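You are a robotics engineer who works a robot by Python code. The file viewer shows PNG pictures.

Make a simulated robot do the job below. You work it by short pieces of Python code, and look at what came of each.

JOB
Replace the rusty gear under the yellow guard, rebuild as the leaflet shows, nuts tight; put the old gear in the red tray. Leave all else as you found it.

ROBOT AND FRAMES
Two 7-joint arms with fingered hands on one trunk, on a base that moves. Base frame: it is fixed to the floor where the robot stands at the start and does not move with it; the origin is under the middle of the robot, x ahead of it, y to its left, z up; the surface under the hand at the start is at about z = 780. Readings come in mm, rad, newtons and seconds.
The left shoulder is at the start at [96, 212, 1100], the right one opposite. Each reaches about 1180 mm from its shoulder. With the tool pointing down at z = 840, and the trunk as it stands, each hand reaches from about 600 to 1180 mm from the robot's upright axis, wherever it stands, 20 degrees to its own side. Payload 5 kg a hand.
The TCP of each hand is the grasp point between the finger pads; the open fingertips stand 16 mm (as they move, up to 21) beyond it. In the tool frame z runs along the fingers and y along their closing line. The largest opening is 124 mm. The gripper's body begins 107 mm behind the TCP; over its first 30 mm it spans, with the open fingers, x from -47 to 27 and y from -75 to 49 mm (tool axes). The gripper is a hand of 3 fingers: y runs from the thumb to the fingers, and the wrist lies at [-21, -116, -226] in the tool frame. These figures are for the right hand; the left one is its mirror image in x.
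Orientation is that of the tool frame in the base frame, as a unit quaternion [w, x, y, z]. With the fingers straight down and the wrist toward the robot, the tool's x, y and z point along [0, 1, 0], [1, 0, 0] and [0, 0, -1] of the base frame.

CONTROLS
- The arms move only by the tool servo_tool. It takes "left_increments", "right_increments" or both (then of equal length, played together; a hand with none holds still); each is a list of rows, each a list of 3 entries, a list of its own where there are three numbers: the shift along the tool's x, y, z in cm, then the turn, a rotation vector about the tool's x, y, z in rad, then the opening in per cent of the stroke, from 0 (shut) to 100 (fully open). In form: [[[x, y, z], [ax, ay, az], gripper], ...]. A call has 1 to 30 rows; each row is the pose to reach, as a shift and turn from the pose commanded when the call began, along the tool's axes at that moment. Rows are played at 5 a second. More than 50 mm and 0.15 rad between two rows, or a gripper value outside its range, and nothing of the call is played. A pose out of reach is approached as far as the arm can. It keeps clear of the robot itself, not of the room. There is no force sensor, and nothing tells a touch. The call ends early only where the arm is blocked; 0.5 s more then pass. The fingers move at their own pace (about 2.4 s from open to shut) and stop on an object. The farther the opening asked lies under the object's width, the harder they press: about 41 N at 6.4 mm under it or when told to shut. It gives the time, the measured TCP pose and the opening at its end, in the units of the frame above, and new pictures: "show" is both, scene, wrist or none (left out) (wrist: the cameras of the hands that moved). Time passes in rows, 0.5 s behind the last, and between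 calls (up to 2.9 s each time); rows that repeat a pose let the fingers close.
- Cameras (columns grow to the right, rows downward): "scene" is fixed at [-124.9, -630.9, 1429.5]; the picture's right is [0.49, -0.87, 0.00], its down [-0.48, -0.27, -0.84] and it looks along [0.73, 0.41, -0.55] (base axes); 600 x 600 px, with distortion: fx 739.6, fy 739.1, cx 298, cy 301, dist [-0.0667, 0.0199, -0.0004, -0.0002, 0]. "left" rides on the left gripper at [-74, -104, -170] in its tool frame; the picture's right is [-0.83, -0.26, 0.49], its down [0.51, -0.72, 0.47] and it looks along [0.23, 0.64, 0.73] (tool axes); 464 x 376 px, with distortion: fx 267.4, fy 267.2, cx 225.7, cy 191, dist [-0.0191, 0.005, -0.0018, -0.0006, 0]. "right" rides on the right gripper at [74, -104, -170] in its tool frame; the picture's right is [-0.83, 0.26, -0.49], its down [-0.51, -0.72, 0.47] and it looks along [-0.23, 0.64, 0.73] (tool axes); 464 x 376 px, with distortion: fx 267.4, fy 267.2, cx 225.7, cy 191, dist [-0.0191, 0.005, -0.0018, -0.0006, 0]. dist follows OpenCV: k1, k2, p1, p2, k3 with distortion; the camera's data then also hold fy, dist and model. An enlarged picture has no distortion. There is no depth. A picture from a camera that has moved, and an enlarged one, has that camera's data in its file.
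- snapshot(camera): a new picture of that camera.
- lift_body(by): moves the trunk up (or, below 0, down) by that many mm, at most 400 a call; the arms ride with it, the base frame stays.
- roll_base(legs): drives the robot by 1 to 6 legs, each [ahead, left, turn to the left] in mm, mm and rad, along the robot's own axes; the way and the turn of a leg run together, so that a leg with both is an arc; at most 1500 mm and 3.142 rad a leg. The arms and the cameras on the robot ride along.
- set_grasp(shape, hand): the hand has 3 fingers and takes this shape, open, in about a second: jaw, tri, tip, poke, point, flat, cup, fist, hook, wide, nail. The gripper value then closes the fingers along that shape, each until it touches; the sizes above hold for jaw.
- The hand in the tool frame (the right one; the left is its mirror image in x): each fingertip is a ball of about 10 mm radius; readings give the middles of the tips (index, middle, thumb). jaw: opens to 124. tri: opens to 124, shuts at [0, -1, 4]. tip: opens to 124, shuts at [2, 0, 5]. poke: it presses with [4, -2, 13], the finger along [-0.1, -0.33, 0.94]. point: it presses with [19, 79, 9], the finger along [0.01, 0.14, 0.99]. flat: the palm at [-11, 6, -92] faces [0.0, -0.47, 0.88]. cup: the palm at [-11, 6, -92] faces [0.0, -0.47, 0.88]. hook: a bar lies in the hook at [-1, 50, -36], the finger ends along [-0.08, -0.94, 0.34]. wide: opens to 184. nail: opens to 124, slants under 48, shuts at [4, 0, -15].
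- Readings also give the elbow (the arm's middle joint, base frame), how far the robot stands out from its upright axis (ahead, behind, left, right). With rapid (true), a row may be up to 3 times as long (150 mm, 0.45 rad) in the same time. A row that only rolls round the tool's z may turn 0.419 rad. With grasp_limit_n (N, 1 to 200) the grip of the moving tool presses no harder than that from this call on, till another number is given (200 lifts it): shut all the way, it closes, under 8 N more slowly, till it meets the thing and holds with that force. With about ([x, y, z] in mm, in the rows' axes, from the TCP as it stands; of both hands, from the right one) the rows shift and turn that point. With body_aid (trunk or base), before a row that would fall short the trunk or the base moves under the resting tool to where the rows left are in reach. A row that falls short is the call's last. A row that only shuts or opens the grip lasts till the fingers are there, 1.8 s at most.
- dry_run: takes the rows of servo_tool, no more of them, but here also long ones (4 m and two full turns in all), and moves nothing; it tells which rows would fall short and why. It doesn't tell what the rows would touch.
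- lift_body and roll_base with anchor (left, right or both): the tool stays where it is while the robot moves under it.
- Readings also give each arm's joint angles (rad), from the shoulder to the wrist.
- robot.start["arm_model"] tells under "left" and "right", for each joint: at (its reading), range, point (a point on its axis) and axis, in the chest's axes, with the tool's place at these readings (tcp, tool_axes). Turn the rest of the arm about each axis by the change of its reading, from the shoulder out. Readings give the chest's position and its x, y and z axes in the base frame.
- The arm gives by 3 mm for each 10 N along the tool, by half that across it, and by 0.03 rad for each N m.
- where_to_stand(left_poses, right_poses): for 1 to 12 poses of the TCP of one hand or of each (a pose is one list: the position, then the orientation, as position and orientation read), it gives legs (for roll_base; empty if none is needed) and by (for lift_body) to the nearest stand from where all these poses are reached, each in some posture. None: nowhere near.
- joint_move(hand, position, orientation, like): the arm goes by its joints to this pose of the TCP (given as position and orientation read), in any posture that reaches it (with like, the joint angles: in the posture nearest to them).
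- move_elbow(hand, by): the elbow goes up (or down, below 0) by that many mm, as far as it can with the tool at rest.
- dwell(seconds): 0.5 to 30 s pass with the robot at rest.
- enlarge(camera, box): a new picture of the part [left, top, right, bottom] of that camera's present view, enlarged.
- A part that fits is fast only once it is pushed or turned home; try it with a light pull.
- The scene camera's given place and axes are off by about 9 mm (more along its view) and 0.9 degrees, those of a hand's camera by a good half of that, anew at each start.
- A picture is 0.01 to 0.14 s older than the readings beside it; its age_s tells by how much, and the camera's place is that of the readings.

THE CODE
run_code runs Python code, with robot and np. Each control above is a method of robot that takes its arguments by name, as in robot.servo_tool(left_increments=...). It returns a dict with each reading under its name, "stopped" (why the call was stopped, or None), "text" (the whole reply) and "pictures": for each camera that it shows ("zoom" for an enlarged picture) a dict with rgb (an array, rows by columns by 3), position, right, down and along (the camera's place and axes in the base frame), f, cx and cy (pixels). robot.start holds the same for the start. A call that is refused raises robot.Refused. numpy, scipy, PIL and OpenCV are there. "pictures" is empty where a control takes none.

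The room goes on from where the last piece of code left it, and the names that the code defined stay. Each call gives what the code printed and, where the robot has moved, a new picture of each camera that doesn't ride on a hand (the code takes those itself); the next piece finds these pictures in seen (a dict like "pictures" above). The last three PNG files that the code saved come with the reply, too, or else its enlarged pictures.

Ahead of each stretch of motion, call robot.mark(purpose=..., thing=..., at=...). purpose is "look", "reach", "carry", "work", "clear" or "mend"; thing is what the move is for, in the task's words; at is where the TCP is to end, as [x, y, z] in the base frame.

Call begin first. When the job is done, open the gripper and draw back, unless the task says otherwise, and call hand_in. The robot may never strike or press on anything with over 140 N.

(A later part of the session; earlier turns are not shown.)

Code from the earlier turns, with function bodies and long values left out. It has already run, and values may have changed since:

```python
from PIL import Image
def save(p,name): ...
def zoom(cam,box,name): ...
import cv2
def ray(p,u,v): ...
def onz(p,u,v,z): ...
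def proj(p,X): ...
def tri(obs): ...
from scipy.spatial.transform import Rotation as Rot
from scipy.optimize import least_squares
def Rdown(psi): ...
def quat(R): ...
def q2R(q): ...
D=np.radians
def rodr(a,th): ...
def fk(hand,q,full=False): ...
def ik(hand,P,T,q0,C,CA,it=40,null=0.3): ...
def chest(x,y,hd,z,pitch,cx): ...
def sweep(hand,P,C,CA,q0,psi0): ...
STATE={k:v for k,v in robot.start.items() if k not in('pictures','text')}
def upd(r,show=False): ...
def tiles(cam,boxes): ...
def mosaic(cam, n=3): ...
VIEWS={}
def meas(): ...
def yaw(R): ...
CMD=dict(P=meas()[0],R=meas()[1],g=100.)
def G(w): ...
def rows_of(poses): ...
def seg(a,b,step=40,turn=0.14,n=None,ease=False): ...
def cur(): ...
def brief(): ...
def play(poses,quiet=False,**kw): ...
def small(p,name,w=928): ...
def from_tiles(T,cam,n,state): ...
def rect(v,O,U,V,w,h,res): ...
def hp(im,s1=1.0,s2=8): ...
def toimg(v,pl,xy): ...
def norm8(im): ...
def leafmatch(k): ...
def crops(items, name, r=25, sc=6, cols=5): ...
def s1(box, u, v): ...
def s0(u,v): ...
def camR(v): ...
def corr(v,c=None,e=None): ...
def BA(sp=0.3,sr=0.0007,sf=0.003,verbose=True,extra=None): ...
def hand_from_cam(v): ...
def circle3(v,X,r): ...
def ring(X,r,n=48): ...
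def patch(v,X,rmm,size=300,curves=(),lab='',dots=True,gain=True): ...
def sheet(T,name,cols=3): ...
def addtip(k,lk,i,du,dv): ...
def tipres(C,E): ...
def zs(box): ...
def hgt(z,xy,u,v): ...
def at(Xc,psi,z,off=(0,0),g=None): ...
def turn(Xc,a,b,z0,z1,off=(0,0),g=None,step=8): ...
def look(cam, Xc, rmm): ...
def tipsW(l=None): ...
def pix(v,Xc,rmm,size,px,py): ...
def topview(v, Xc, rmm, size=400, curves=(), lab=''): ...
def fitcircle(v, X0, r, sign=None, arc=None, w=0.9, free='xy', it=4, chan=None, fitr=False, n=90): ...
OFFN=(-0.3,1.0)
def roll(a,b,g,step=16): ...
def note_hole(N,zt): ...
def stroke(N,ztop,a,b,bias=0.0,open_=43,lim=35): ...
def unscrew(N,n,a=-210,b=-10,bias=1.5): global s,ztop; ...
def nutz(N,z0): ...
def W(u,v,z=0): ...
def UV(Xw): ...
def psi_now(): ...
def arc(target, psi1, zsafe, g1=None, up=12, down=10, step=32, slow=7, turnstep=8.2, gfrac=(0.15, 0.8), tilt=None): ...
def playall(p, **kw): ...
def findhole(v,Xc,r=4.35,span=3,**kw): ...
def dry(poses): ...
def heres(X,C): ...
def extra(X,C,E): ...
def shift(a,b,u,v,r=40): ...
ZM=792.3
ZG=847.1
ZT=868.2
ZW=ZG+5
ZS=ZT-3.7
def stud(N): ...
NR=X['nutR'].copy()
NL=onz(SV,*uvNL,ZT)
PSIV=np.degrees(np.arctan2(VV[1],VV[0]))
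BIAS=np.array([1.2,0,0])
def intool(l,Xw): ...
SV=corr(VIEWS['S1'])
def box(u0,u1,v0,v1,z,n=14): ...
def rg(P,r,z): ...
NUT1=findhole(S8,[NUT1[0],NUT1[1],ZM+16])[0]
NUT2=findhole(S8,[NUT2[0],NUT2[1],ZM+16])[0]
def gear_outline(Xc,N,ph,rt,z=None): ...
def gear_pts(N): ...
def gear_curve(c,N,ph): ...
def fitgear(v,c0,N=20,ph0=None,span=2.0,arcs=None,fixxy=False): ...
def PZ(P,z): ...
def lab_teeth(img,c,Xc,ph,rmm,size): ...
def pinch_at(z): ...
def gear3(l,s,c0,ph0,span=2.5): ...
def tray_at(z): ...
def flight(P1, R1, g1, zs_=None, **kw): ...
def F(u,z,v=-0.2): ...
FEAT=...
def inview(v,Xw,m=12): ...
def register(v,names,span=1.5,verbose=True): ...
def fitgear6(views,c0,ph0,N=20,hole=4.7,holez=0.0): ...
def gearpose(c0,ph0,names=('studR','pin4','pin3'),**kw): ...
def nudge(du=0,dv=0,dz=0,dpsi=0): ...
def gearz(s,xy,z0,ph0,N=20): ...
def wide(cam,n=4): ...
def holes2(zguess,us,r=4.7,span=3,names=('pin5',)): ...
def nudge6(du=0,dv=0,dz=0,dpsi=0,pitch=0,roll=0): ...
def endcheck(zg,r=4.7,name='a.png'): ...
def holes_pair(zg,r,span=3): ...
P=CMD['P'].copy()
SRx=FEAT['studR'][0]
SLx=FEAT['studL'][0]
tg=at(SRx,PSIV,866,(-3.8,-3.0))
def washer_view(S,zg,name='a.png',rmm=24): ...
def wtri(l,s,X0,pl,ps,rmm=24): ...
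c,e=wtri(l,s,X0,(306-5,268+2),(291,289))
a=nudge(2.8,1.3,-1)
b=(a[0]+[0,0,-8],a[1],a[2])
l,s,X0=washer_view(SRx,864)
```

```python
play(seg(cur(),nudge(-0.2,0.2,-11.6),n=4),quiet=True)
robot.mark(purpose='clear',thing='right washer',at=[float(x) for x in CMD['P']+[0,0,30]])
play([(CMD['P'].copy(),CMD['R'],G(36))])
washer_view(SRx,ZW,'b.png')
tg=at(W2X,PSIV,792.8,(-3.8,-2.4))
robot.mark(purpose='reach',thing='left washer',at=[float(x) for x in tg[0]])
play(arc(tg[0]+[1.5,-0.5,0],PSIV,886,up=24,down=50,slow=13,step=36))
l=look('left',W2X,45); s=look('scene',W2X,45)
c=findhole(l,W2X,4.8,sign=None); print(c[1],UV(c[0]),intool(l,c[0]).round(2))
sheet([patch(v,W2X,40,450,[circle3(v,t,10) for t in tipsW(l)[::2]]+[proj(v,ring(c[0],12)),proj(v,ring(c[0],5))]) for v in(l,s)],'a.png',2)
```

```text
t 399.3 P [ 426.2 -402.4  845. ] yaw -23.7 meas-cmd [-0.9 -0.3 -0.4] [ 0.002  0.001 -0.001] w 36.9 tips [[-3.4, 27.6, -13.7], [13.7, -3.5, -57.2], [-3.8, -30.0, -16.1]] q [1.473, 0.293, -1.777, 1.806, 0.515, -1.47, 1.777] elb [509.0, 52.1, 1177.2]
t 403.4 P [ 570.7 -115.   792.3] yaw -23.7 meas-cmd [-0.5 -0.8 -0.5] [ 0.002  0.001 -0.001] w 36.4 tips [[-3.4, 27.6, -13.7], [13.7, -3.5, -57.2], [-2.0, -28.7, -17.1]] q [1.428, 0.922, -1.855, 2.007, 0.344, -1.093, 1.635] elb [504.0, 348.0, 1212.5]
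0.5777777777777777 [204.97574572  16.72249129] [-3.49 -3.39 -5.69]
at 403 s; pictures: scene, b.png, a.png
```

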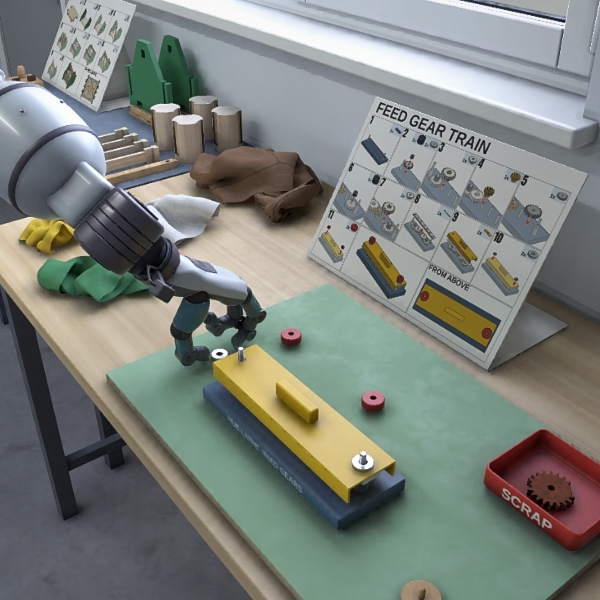

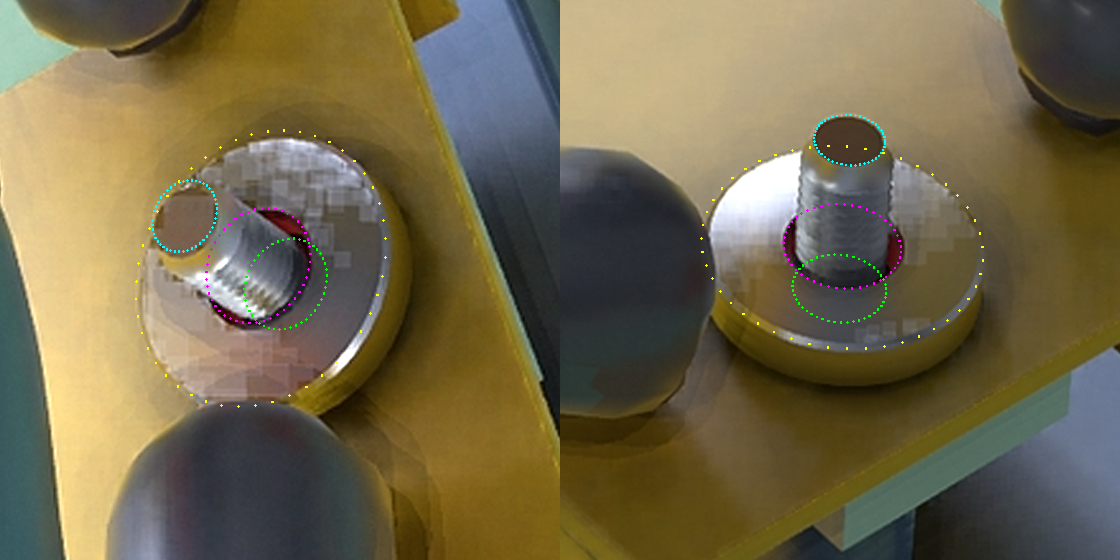

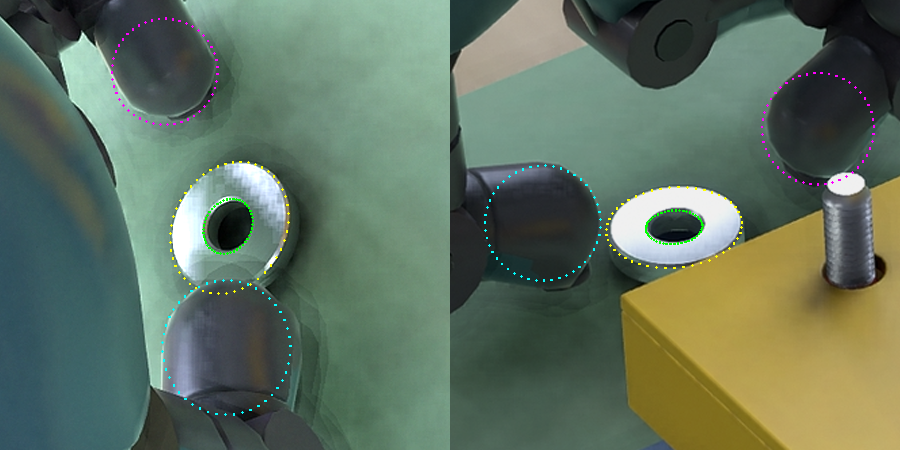

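```python
P=CMD['P'].copy(); P[2]=785.7
play(seg(cur(),(P,CMD['R'],CMD['g']),n=2)+[(P,CMD['R'],0)]*4,grasp_limit_n=5)
tg=at(SLx,PSIV,866,(-4.8,-3.5))
robot.mark(purpose='carry',thing='left washer, onto the left stud',at=[float(tg[0][0]),float(tg[0][1]),844.])
play(arc(tg[0]+[1.2,0,0],PSIV,878,up=40,down=4,slow=8,step=22))
l,s,X0=washer_view(SLx,873.5)
```

```text
t 406.8 P [ 570.2 -114.3  787.1] yaw -23.5 meas-cmd [-1.  -0.1  1.4] [ 0.     0.    -0.004] w 15.2 tips [[-6.2, 13.7, -13.7], [13.0, -3.4, -65.7], [-3.0, -22.1, -16.0]] q [1.435, 0.918, -1.869, 1.998, 0.337, -1.082, 1.649] elb [505.0, 345.1, 1210.9]
t 410.0 P [ 519.  -184.5  865.6] yaw -23.5 meas-cmd [-2.8  0.5 -0.4] [ 0.002  0.001 -0.004] w 13.9 tips [[-6.2, 13.7, -13.7], [13.3, -3.6, -68.3], [-3.0, -22.1, -16.0]] q [1.517, 0.801, -1.817, 2.115, 0.456, -1.304, 1.672] elb [528.8, 288.0, 1226.2]
at 410 s; pictures: scene, a.png
```

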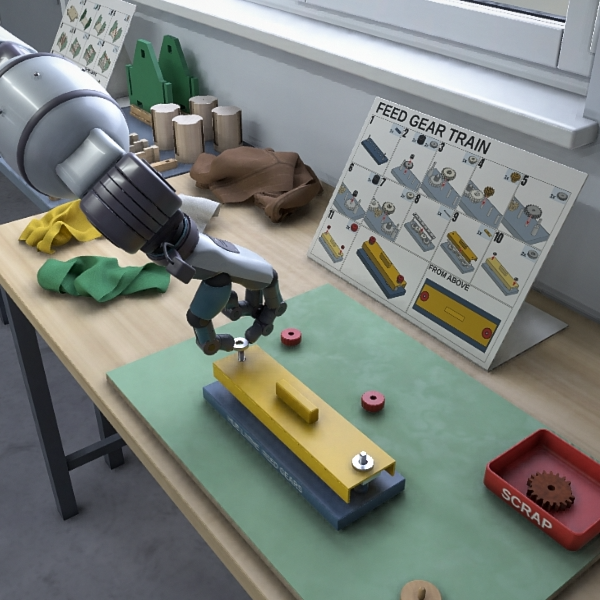

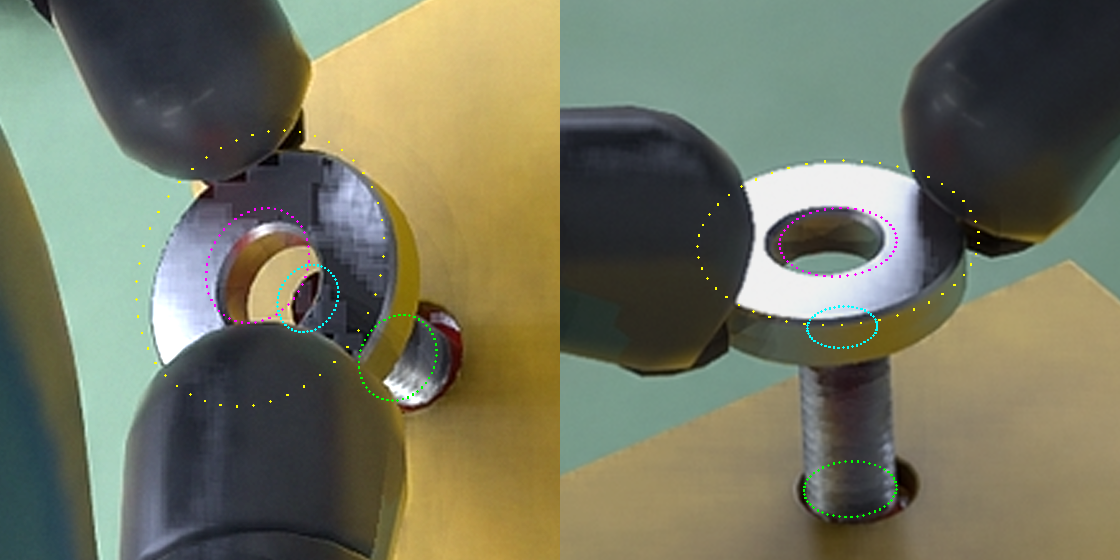

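```python
c,e=wtri(l,s,X0,(254,276),(265,241)); d=UV(SLx)-UV(c); print(d,c[2],e)
d=np.clip(d,-1.6,1.6)
a=nudge(d[0],d[1],-1); b=(a[0]+[0,0,-8],a[1],a[2])
play(seg(cur(),a,n=2)+seg(a,b,n=4))
l,s,X0=washer_view(SLx,864.3)
```

```text
[-0.41608568  1.02845766] 873.8412289146595 [0.02588165910532945, 0.025881659105189445]
t 411.7 P [ 520.1 -187.1  856.4] yaw -23.7 meas-cmd [-2.5 -1.3 -0.6] [ 0.003 -0.001 -0.001] w 13.9 tips [[-6.2, 13.7, -13.7], [13.3, -3.6, -68.3], [-3.0, -22.1, -16.0]] q [1.503, 0.796, -1.819, 2.1, 0.443, -1.295, 1.674] elb [528.1, 285.4, 1221.7]
at 412 s; pictures: scene, a.png
```

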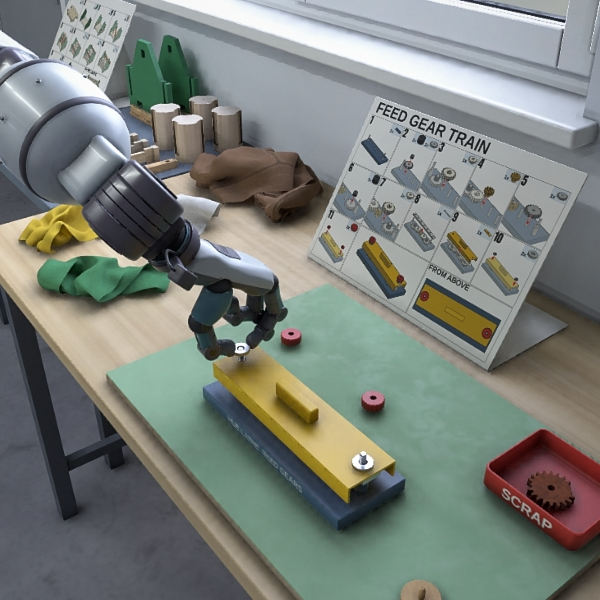

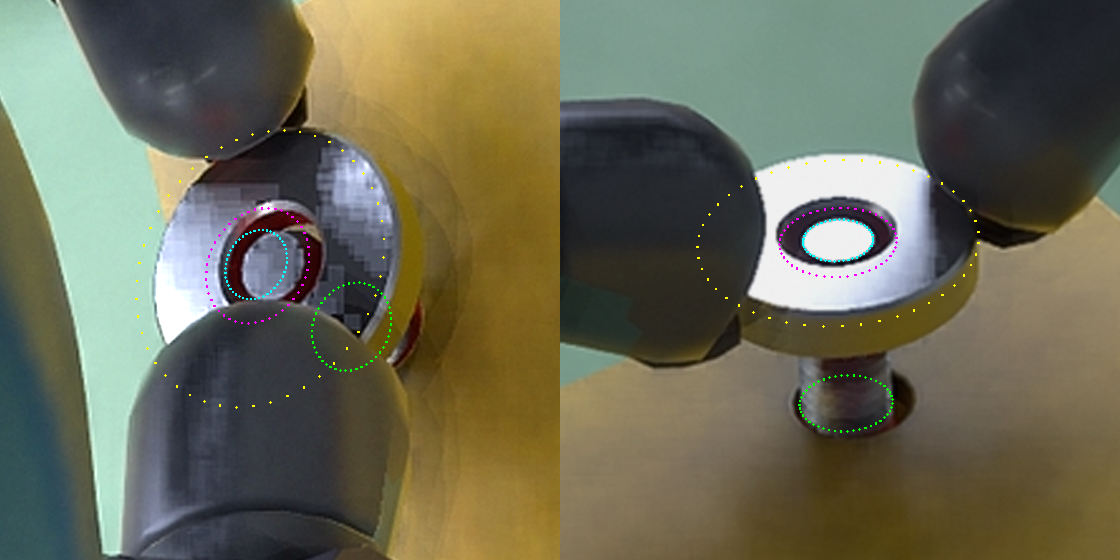

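```python
play(seg(cur(),nudge(0,-0.2,-12.3),n=4),quiet=True)
robot.mark(purpose='clear',thing='left washer',at=[float(x) for x in CMD['P']+[0,0,30]])
play([(CMD['P'].copy(),CMD['R'],G(36))],quiet=True)
washer_view(SLx,ZW,'b.png')
s=look('scene',NUT2,30); NUT2=findhole(s,NUT2)[0]; s=look('scene',NUT1,30); NUT1=findhole(s,NUT1)[0]; print(UV(NUT2),UV(NUT1))
tg=at(NUT2,-25,810.5,OFFN)
robot.mark(purpose='reach',thing='left red nut',at=[float(x) for x in tg[0]])
t1=at(NUT2,-25,868,OFFN)
play(arc(t1[0]+BIAS,-25,880,up=24,down=0,slow=12,step=32),quiet=True)
upd(robot.set_grasp(shape='tri',hand='left')); CMD['g']=100.
t2=(tg[0]+BIAS,tg[1],G(43)); mid=(t2[0]+[0,0,24],tg[1],G(43))
play(seg((CMD['P'],CMD['R'],G(43)),mid,n=7)+seg(mid,t2,n=3))
l=look('left',NUT2,45); s=look('scene',NUT2,45)
c=findhole(l,NUT2); print(c[1],UV(c[0]),intool(l,c[0]).round(2))
sheet([patch(v,NUT2,40,450,[circle3(v,t,10) for t in tipsW(l)]+[proj(v,ring(c[0],4.35))]) for v in(l,s)],'a.png',2)
```

```text
[171.31816427 119.18478908] [ -8.32549741 117.82043201]
t 419.9 P [ 645.2 -188.2  811. ] yaw -25.2 meas-cmd [-0.9 -0.4  0.5] [0.    0.    0.003] w 44.5 tips [[-11.7, 30.2, 4.7], [12.2, 31.2, 4.1], [-0.7, -31.4, 2.7]] q [1.499, 0.789, -1.813, 1.791, 0.506, -1.009, 1.501] elb [528.5, 281.6, 1216.8]
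1.0 [171.68284518 118.41899628] [-0.31  0.11  2.  ]
at 420 s; pictures: scene, b.png, a.png
```

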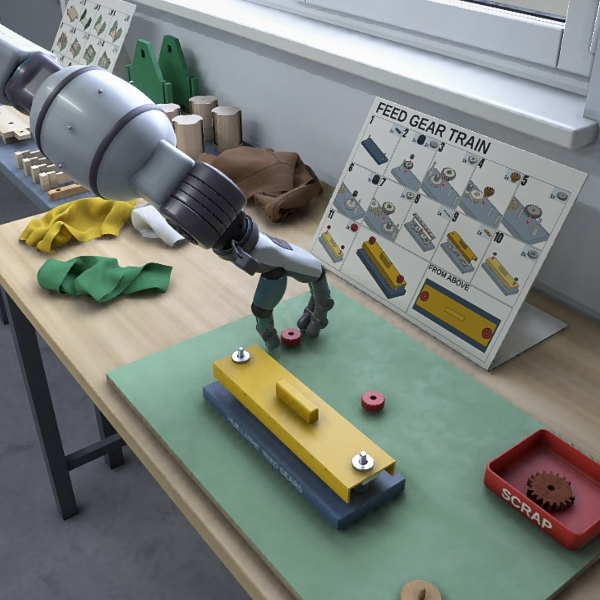

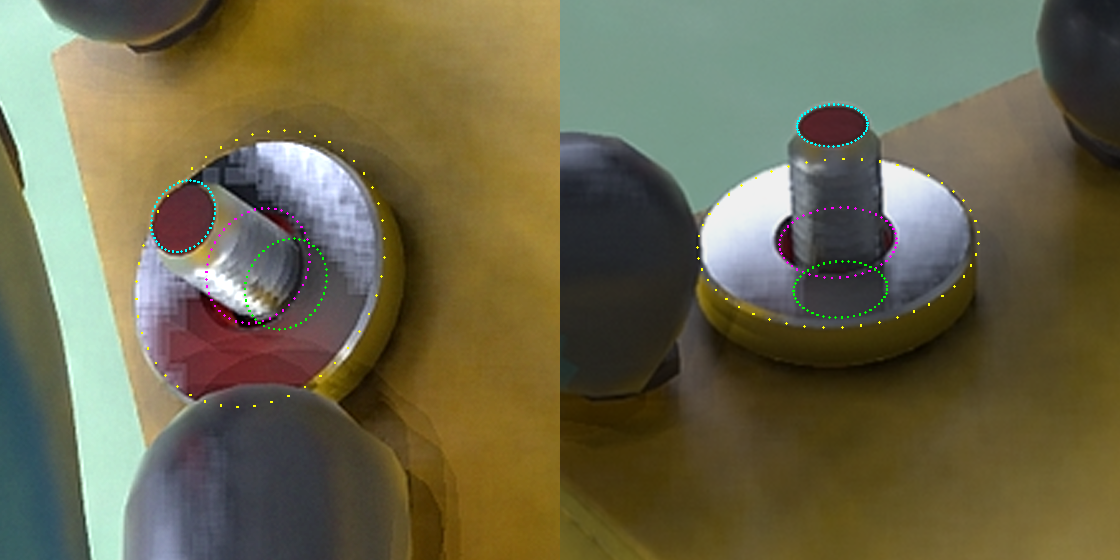

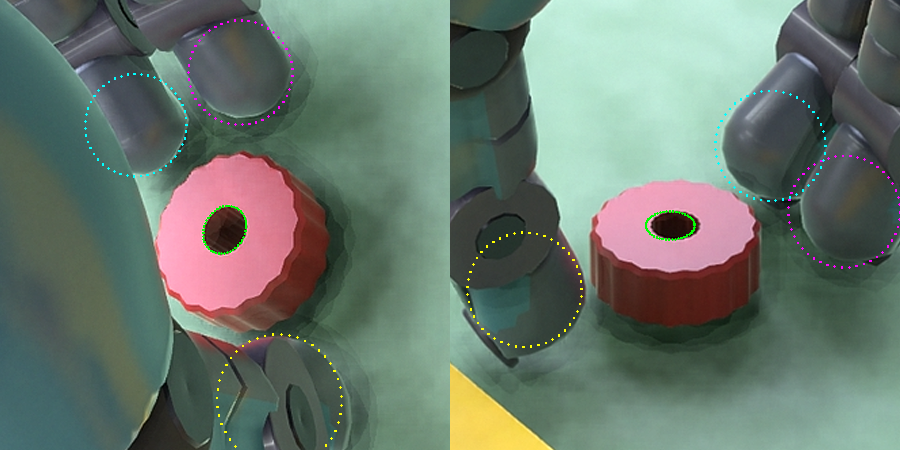

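```python
P=CMD['P'].copy(); P[2]=809.5
play([(P,CMD['R'],CMD['g'])]+[(P,CMD['R'],0)]*3,grasp_limit_n=20)
tg=at(SLx,-25,885,(-0.3,0.3))
robot.mark(purpose='carry',thing='left red nut, onto the left stud',at=[float(tg[0][0]),float(tg[0][1]),875.])
play(arc(tg[0]+[1.2,0,0],-25,896,up=30,down=5,slow=10,step=24))
def nut_view(S,zg,name='a.png',rmm=30):
    X0=PZ(S,zg); l=look('left',X0,45); s=look('scene',X0,40)
    a=findhole(l,X0); b=findhole(s,X0); c,e=tri([(l,*proj(l,a[0])[0]),(s,*proj(s,b[0])[0])])
    print('nut: tri',(UV(c)-UV(S)).round(2),c[2].round(2),np.round(e,2),'left',(UV(a[0])-UV(S)).round(2),round(a[1],2),'scene',(UV(b[0])-UV(S)).round(2),round(b[1],2),'in tool',intool(l,c).round(2))
    Image.fromarray(np.hstack([patch(v,X0-[0,0,14],rmm,560,[proj(v,ring(h[0],4.35)),proj(v,ring(PZ(S,ZS),3)),proj(v,ring(PZ(S,ZW),11.8)),proj(v,ring(h[0]-[0,0,12],15))]) for v,h in((l,a),(s,b))])).save(name); return l,s,X0,a,b
l,s,X0,a,b=nut_view(SLx,883.5)
```

```text
t 422.2 P [ 644.5 -187.4  809.5] yaw -25.2 meas-cmd [-1.6  0.4  0. ] [ 0.001 -0.002  0.003] w 22.9 tips [[-12.8, 22.4, 4.6], [13.1, 16.6, 4.1], [0.4, -21.4, 3.0]] q [1.496, 0.789, -1.813, 1.789, 0.503, -1.005, 1.501] elb [526.0, 284.4, 1220.7]
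t 425.2 P [ 515.5 -187.8  883.4] yaw -25.2 meas-cmd [-1.  -0.2 -1.6] [-0.003 -0.002  0.003] w 22.4 tips [[-11.5, 20.9, 5.3], [13.1, 16.6, 4.1], [0.4, -21.4, 3.0]] q [1.552, 0.81, -1.819, 2.147, 0.482, -1.306, 1.655] elb [533.3, 291.7, 1236.8]
nut: tri [-1.25  1.74] 883.85 [0.13 0.13] left [-1.11  1.8 ] 0.98 scene [-0.77  2.16] 0.97 in tool [-1.75  1.86  0.21]
at 425 s; pictures: scene, a.png
```

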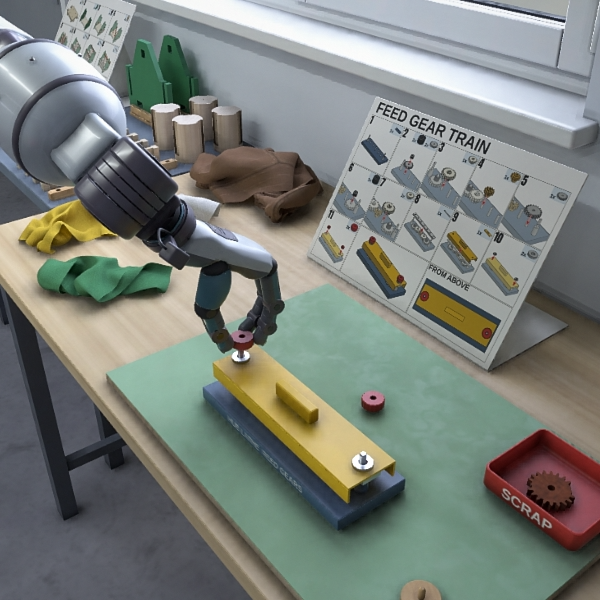

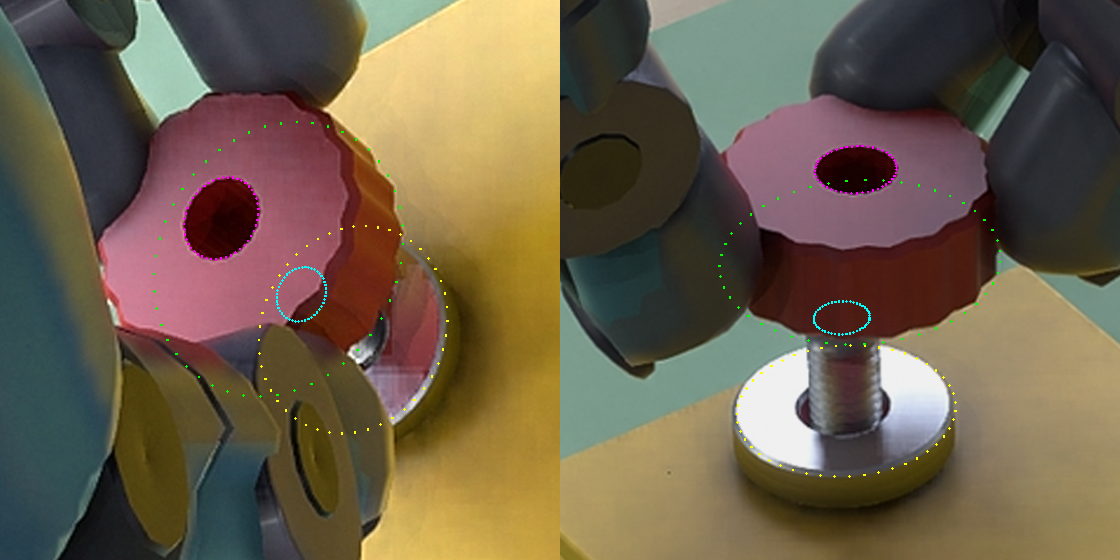

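```python
a=nudge(1.1,-1.8,-1); b=(a[0]+[0,0,-6],a[1],a[2])
play(seg(cur(),a,n=2)+seg(a,b,n=4))
l,s,X0,a,b=nut_view(SLx,876.9)
```

```text
t 426.9 P [ 515.1 -186.2  878.3] yaw -25.2 meas-cmd [-0.2 -0.3  0.3] [-0.002 -0.001  0.003] w 22.2 tips [[-12.1, 21.6, 4.4], [11.9, 16.1, 4.2], [0.4, -21.4, 3.0]] q [1.539, 0.812, -1.822, 2.143, 0.468, -1.299, 1.656] elb [531.1, 293.3, 1234.3]
nut: tri [0.12 0.1 ] 877.14 [0.01 0.01] left [0.21 0.23] 0.99 scene [0.41 0.29] 0.98 in tool [-2.    1.81  0.16]
at 427 s; pictures: scene, a.png
```

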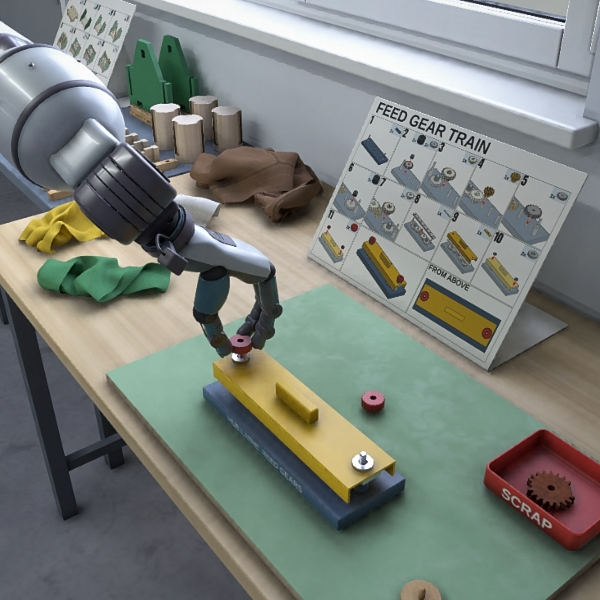

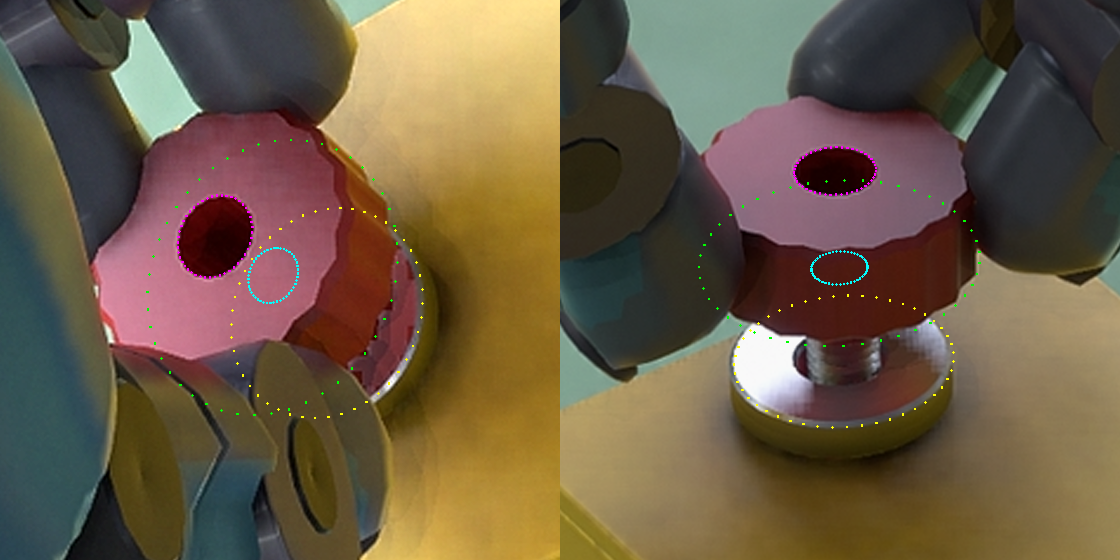

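```python
robot.mark(purpose='work',thing='left red nut: screw on and tighten',at=[float(x) for x in CMD['P']-[0,0,10]])
play(seg(cur(),nudge(0,0,-5.3),n=3))
z,q,s=nutz(SLx,873.6); print('rise',z-ZT,q)
OFFK=(-1.9,1.8); AX=CMD['P']+CMD['R']@np.array([*OFFK,0]); print('axis cmd - stud',(AX-SLx)[:2])
AXm=SLx+np.array([0.9,0,0])
z0=CMD['P'][2]; ps=np.linspace(-25,-225,25)[1:]
p=[at(AX+(AXm-AX)*min(1,(i+1)/12),a_,z0-0.7*(i+1)/24,OFFK,0) for i,a_ in enumerate(ps)]
play(p)
s=look('scene',PZ(SLx,873),30); l=look('left',PZ(SLx,873),45)
c,r,q=fitcircle(s,PZ(SLx,873),4.35,1,free='z',w=1.3); print('rise',c[2]-ZT,q)
sheet([patch(v,PZ(SLx,866),30,450,[proj(v,ring(c,4.35))]) for v in(l,s)],'a.png',2)
```

```text
t 428.0 P [ 514.1 -185.2  874.7] yaw -25.2 meas-cmd [-1.2  0.7  2. ] [-0.003 -0.002  0.003] w 21.0 tips [[-11.5, 21.4, 4.7], [11.9, 16.1, 4.2], [0.4, -21.4, 3.0]] q [1.532, 0.812, -1.822, 2.14, 0.457, -1.297, 1.658] elb [529.7, 294.3, 1233.8]
rise 5.2732196149705715 0.9166666666666666
axis cmd - stud [ 0.6777796  -0.35289686]
t 433.3 P [ 515.5 -191.7  872.4] yaw 135.2 meas-cmd [-0.8 -1.   0.4] [-0.     0.006 -0.003] w 20.1 tips [[-11.5, 21.4, 4.7], [13.1, 16.1, 5.3], [0.4, -21.4, 3.0]] q [1.719, 0.449, -1.944, 1.499, 1.943, -1.623, -2.436] elb [551.8, 113.3, 1281.8]
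rise 4.570930176732418 0.8333333333333334
at 433 s; pictures: scene, a.png
```

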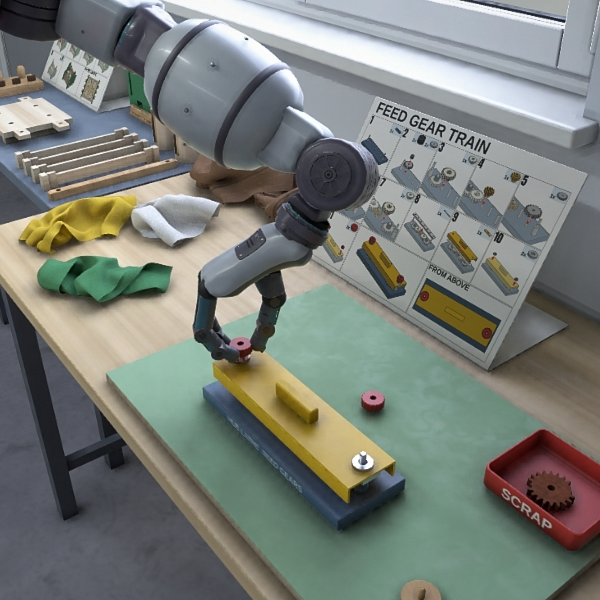

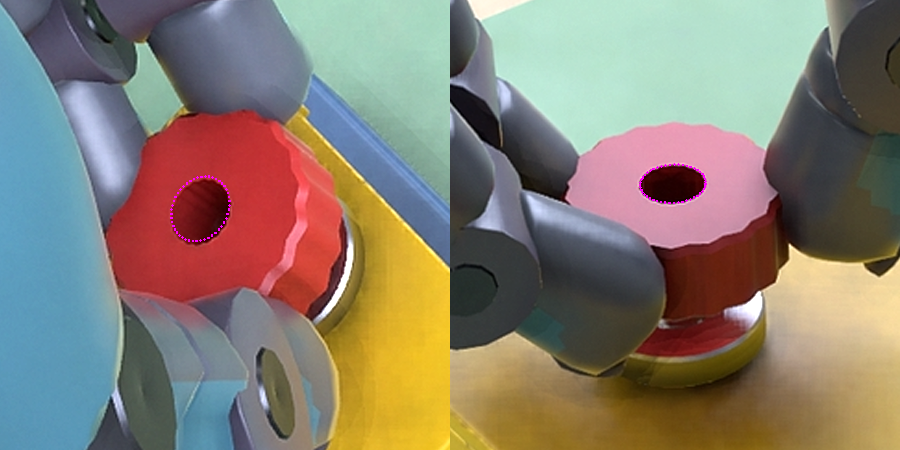

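```python
def nut_h(S,z0):
    s=look('scene',PZ(S,z0),30); c,r,q=fitcircle(s,PZ(S,z0),4.35,1,free='z',w=1.0); return c[2],q,s
def screw(S,ztop,a,b,lim=30,push=0.6):
    Sx=S+np.array([0.9,0,0]); g=G(43); psi=psi_now()
    r=play([(CMD['P'].copy(),CMD['R'],g)]+roll(psi,a,g),quiet=True,grasp_limit_n=lim)
    if r['stopped']: return r
    z=ztop-1.2; dz=(b-a)/360*1.25
    return play([at(Sx,a,z,OFFN,g),at(Sx,a,z,OFFN,0)]+turn(Sx,a,b,z,z+dz-push,OFFN,0,step=8.4),quiet=True)
def twist():
    return Rot.from_matrix(CMD['R'].T@meas()[1]).as_rotvec()[2]
ztop=c[2]
for i in range(6):
    r=screw(SLx,ztop,-25,-225)
    if r['stopped']: break
    z,q,s=nut_h(SLx,ztop-0.7); print('t',STATE['clock'],'rise',round(z-ZT,2),round(q,2),'twist',round(twist(),3),STATE['left_gripper_width'],STATE['left_joint angles']); d=ztop-z; ztop=z
    if abs(d-0.7)>0.25 or q<0.4: break
l=look('left',PZ(SLx,ztop),45)
sheet([patch(v,PZ(SLx,864),30,450,[proj(v,ring(PZ(SLx,ztop),4.35))]) for v in(l,s)],'a.png',2)
```

```text
t 444.7 rise 3.88 0.79 twist 0.001 20.3 [1.716, 0.452, -1.939, 1.501, 1.939, -1.627, -2.436]
t 456.3 rise 3.15 0.81 twist -0.0 21.3 [1.71, 0.452, -1.937, 1.496, 1.936, -1.625, -2.44]
t 467.6 rise 2.48 0.8 twist 0.004 20.7 [1.695, 0.457, -1.911, 1.496, 1.918, -1.644, -2.433]
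t 479.0 rise 1.73 0.89 twist -0.0 19.8 [1.679, 0.463, -1.892, 1.499, 1.901, -1.653, -2.426]
t 490.0 rise 1.03 0.87 twist -0.003 19.9 [1.656, 0.466, -1.864, 1.492, 1.885, -1.67, -2.421]
t 501.5 rise 0.35 0.82 twist -0.0 20.3 [1.642, 0.471, -1.838, 1.496, 1.866, -1.686, -2.416]
at 501 s; pictures: scene, a.png
```

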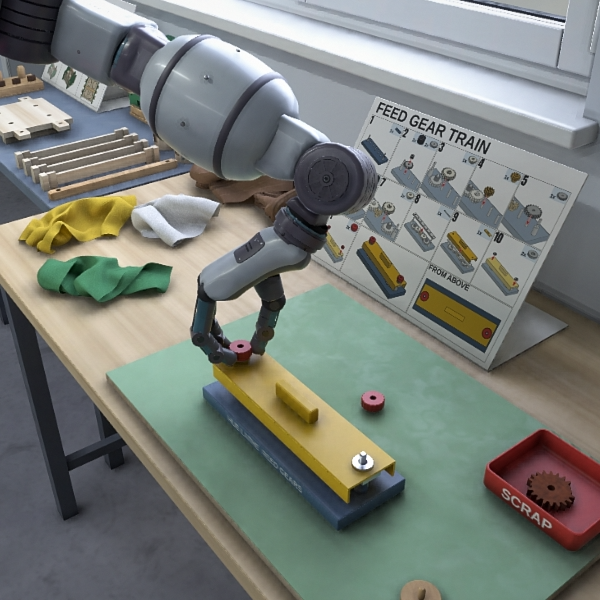

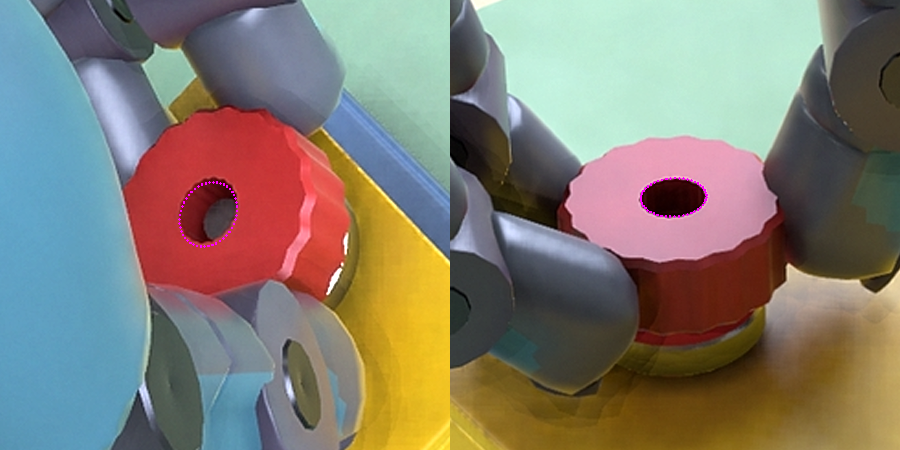

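```python
def lobe(v,S,zt,arc=None):
    c=findhole(v,PZ(S,zt),span=1.5)[0]
    th=np.arange(0,360,1.0); rr=np.linspace(12.8,15.4,53)
    Xs=c+np.stack([np.cos(D(th))[:,None]*rr,np.sin(D(th))[:,None]*rr,0*th[:,None]*rr],-1)
    uv=proj(v,Xs.reshape(-1,3)).reshape(360,-1,2).astype('float32')
    pr=cv2.remap(cv2.GaussianBlur(np.asarray(v['rgb']).astype('float32'),(0,0),0.6),uv[...,0],uv[...,1],cv2.INTER_LINEAR)
    base=np.median(pr[:,:4].reshape(-1,3),0); ok=np.linalg.norm(pr[:,:4].mean(1)-base,axis=1)<0.2*np.linalg.norm(base)
    d=np.linalg.norm(pr-pr[:,:4].mean(1)[:,None],axis=2)/np.linalg.norm(base); j=(d>0.13).argmax(1); r=rr[j]; ok&=(r>13.3)&(r<14.9)
    A=np.stack([np.ones(360),np.cos(D(th)),np.sin(D(th)),np.cos(D(18*th)),np.sin(D(18*th))],1)
    so=least_squares(lambda x:(A@x-r)[ok],[14,0,0,0,0],loss='cauchy',f_scale=.12); x=so.x
    return round(float(np.degrees(np.arctan2(x[4],x[3]))/18%20),1),round(float(np.hypot(x[3],x[4])),2),int(ok.sum())
def nutstate(S,zt):
    l=look('left',PZ(S,zt),32); z,q,s=nut_h(S,zt); a=lobe(l,S,zt); b=lobe(s,S,zt)
    print('psi %.0f'%psi_now(),'lobe left',a,'scene',b,'lobe-hand %.1f'%((a[0]-psi_now())%20),'rise %.2f q %.2f'%(z-ZT,q),'twist %.3f'%twist(),'w',STATE['left_gripper_width'],STATE['left_fingertips']); return l,s
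print('start of job',lobe(SV,NL,ZT),lobe(SV,NR,ZT))
nutstate(SLx,ztop)
Sx=SLx+np.array([0.9,0,0]); g=G(43)
play([(CMD['P'].copy(),CMD['R'],g)]+roll(psi_now(),-25,g),quiet=True,grasp_limit_n=200)
zc_=ztop-1.8
play([at(Sx,-25,zc_,OFFN,g),at(Sx,-25,zc_,OFFN,0)]+turn(Sx,-25,-95,zc_,zc_-0.3,OFFN,0,step=8),quiet=True)
l,s=nutstate(SLx,ZT+0.1)
sheet([patch(v,PZ(SLx,864),30,450) for v in(l,s)],'a.png',2)
```

```text
start of job (16.3, 0.27, 360) (16.3, 0.28, 360)
psi -225 lobe left (5.5, 0.27, 214) scene (5.9, 0.27, 333) lobe-hand 10.5 rise 0.35 q 0.80 twist -0.000 w 20.3 [[-12.0, 19.5, 5.4], [12.1, 19.1, 4.0], [-0.1, -20.8, 3.1]]
psi -95 lobe left (18.7, 0.28, 206) scene (19.1, 0.27, 53) lobe-hand 13.7 rise 0.14 q 0.82 twist 0.003 w 18.6 [[-13.1, 19.7, 4.0], [13.1, 18.0, 4.0], [0.3, -19.4, 2.8]]
at 510 s; pictures: scene, a.png
```

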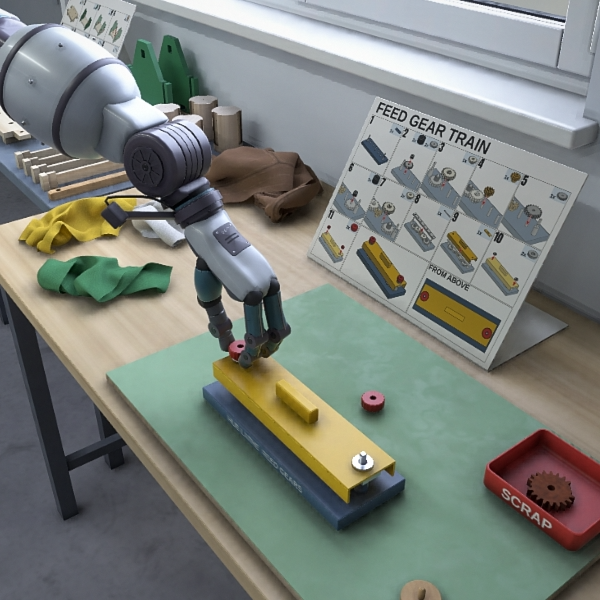

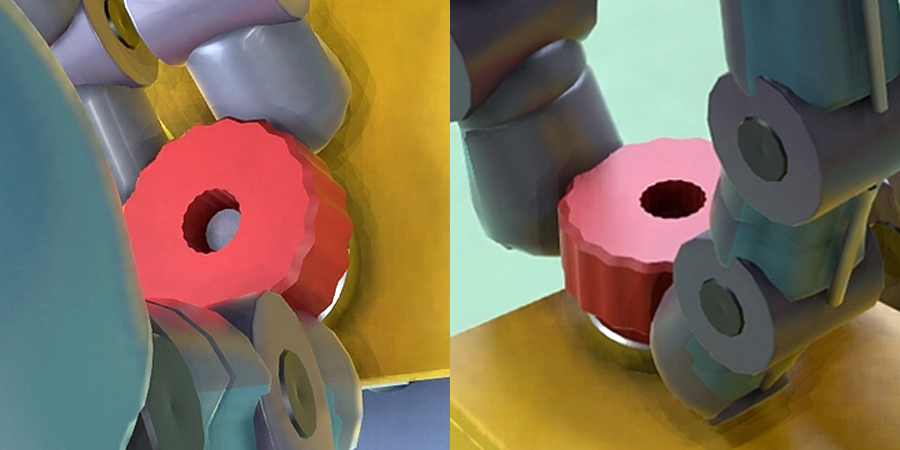

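```python
def step_turn(S,da):
    a=psi_now(); z=CMD['P'][2]
    r=play(turn(S+np.array([0.9,0,0]),a,a+da,z,z+da/360*1.25,OFFN,0,step=6),quiet=True)
    l=look('left',PZ(S,ZT),32); ph=lobe(l,S,ZT)[0]; z,q,s=nut_h(S,ZT)
    print('psi %.0f lobe %.1f lobe-hand %.1f rise %.2f q %.2f twist %.3f'%(psi_now(),ph,(ph-psi_now())%20,z-ZT,q,twist()),STATE['left_gripper_width'],STATE['left_fingertips'],(meas()[0]-CMD['P']).round(1)); return (ph-psi_now())%20,l,s,r
prev=13.7
for i in range(5):
    v_,l,s,r=step_turn(SLx,-24 if i<1 else -15)
    lag=(v_-prev+5)%20-5; prev=v_
    if lag>3 or twist()<-0.015 or r['stopped']: break
sheet([patch(v,PZ(SLx,864),30,450) for v in(l,s)],'a.png',2)
```

```text
psi -119 lobe 15.5 lobe-hand 14.5 rise 1.58 q 0.39 twist -0.003 17.7 [[-13.1, 19.7, 4.0], [11.9, 18.1, 3.7], [0.3, -19.4, 2.8]] [-0.2 -0.1 -0.6]
psi -134 lobe 0.7 lobe-hand 14.7 rise -0.07 q 0.19 twist -0.001 17.3 [[-13.7, 18.8, 5.0], [11.9, 18.1, 3.7], [0.3, -19.4, 2.8]] [ 0.5 -1.4  0.3]
psi -149 lobe 6.5 lobe-hand 15.5 rise -0.04 q 0.27 twist -0.006 17.3 [[-13.7, 18.8, 5.0], [11.9, 18.1, 3.7], [-1.6, -19.5, 4.0]] [ 1.  -0.6 -0.1]
psi -164 lobe 1.2 lobe-hand 5.2 rise -1.81 q 0.27 twist -0.005 17.4 [[-12.6, 19.0, 4.8], [12.0, 16.8, 3.7], [-2.6, -20.7, 3.1]] [-0.3 -2.8 -0.7]
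at 514 s; pictures: scene, a.png
```

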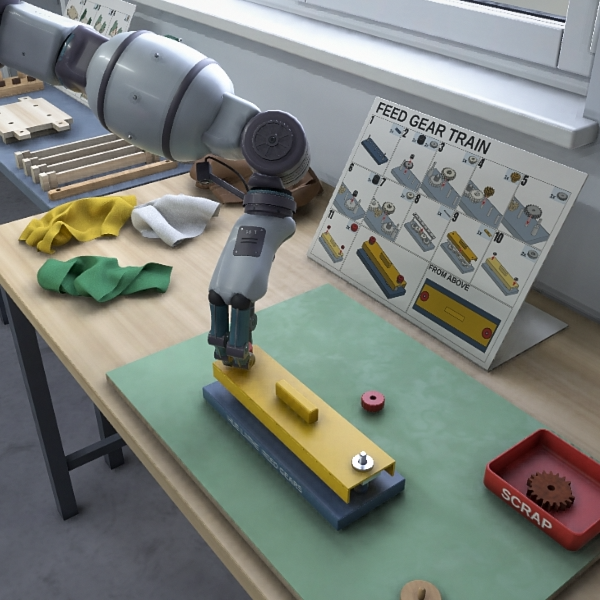

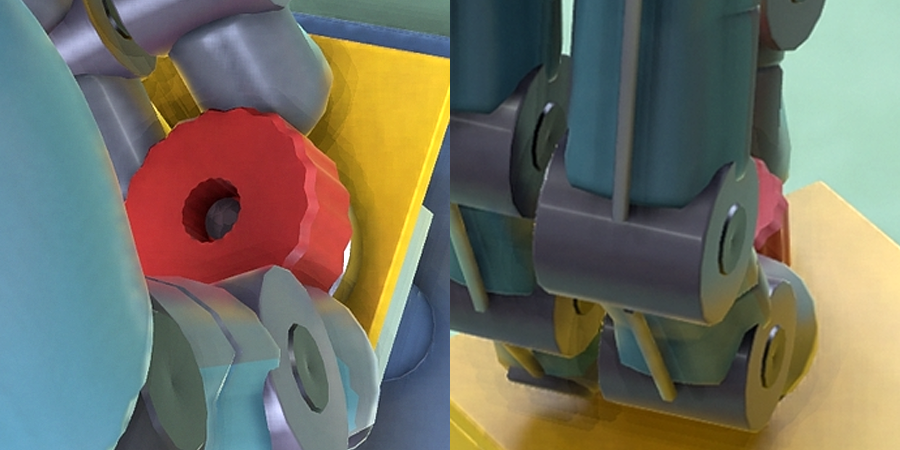

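```python
for i in range(2):
    v_,l,s,r=step_turn(SLx,-12)
sheet([patch(v,PZ(SLx,864),30,450) for v in(l,s)],'a.png',2)
```

```text
psi -176 lobe 8.1 lobe-hand 4.1 rise -0.08 q 0.24 twist -0.008 17.2 [[-13.7, 19.3, 4.0], [12.0, 16.8, 3.7], [-2.6, -20.7, 3.1]] [-0.3 -3.  -0.8]
psi -188 lobe 18.3 lobe-hand 6.3 rise -0.16 q 0.52 twist -0.008 17.6 [[-13.7, 19.3, 4.0], [12.0, 16.8, 3.7], [-2.6, -20.7, 3.1]] [-0.5 -1.6 -0.8]
at 516 s; pictures: scene, a.png
```

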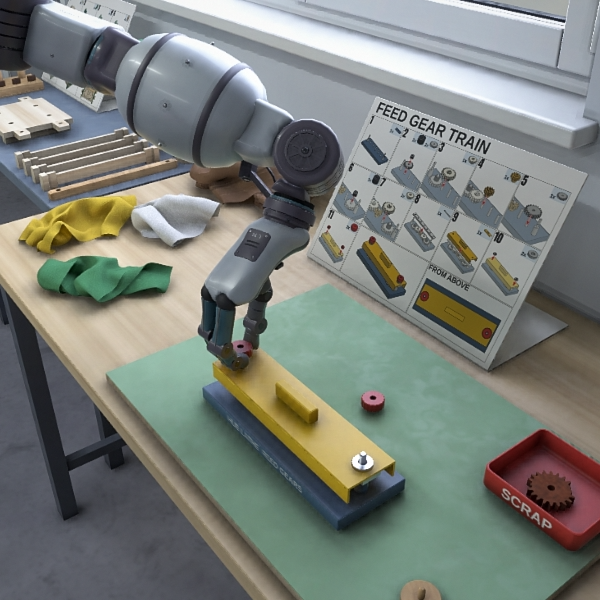

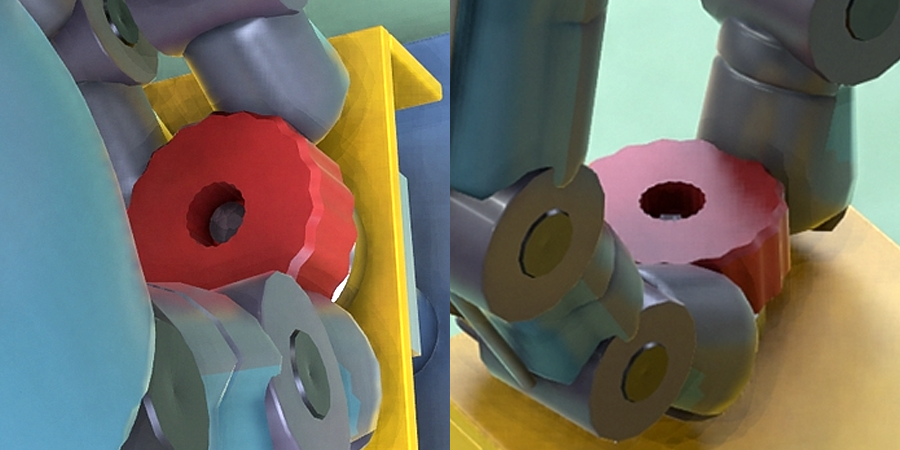

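```python
for i in range(2):
    v_,l,s,r=step_turn(SLx,-12)
print(lobe(s,SLx,ZT))
sheet([patch(v,PZ(SLx,864),30,450) for v in(l,s)],'a.png',2)
```

```text
psi -200 lobe 10.9 lobe-hand 10.9 rise -0.16 q 0.50 twist -0.011 17.5 [[-13.4, 18.2, 5.2], [12.7, 15.5, 4.5], [-4.7, -20.3, 2.9]] [-0.7 -1.1 -0.8]
psi -212 lobe 1.3 lobe-hand 13.3 rise -0.14 q 0.46 twist -0.016 17.5 [[-13.4, 18.2, 5.2], [11.2, 15.7, 4.4], [-3.9, -21.7, 2.8]] [-3.2 -1.5 -1.1]
(1.5, 0.27, 303)
at 517 s; pictures: scene, a.png
```

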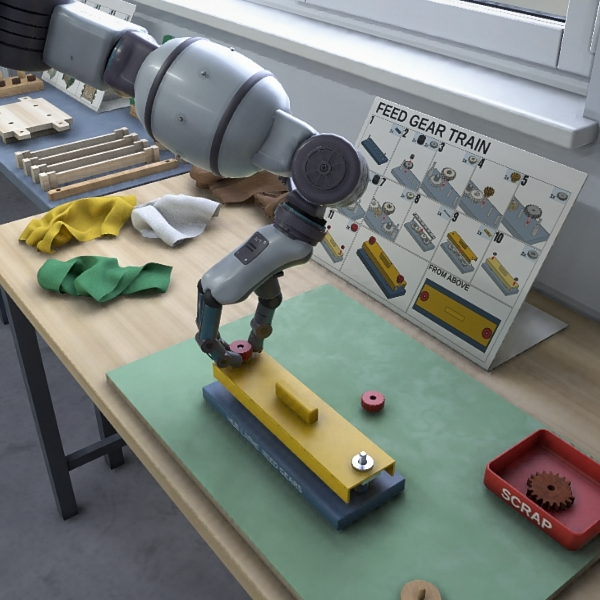

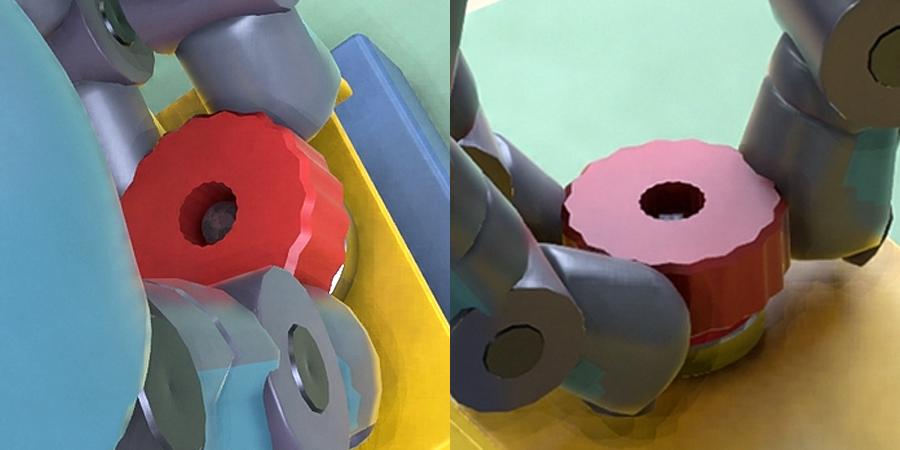

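```python
S11raw=mosaic('scene',6); S11=corr(S11raw)
def drift(a,b,pts,r=40):
    out=[]
    for Xw in pts:
        sh=shift(a,b,*proj(SV,Xw)[0],r=r); out.append(sh)
    return out
stat=[W(269,268,ZM),W(269,-135,ZM),W(-187,126,815),W(-189,231,818),W(60,300,830),W(-100,300,830)]
basep=[W(-139,-49,803),W(-139,49,803),W(139,-49,803),W(60,-49,802),W(-30,-49,802)]
print('static',drift(VIEWS['S1'],S11raw,stat)); print('base',drift(VIEWS['S1'],S11raw,basep,30))
for nm,v in(('S1',SV),('now',S11)):
    c,r_,q=fitcircle(v,PZ(SLx,ZT),4.33,1,w=1.0); print(nm,proj(v,c)[0].round(2),q,(proj(v,c+[0,0,1])-proj(v,c))[0].round(2))
Image.fromarray(np.hstack([patch(v,PZ(SLx,858),22,450) for v in(SV,S11)])).save('a.png')
```

```text
static [(np.float32(-6.72), np.float32(1.37), 0.43), (np.float32(-1.63), np.float32(-0.48), 0.95), (np.float32(-2.67), np.float32(-0.72), 0.89), (np.float32(-2.94), np.float32(-0.65), 0.97), (np.float32(11.38), np.float32(6.81), 0.95), (np.float32(0.26), np.float32(0.01), 0.64)]
base [(np.float32(-4.17), np.float32(-1.34), 0.95), (np.float32(-3.35), np.float32(-2.06), 0.97), (np.float32(-2.7), np.float32(-1.13), 0.97), (np.float32(-2.91), np.float32(-1.07), 0.98), (np.float32(-3.23), np.float32(-0.82), 0.98)]
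S1 [1444.3  2077.41] 0.9333333333333333 [-0.18 -3.79]
now [1441.58 2077.73] 0.8666666666666667 [-0.19 -3.79]
at 517 s; pictures: a.png
```

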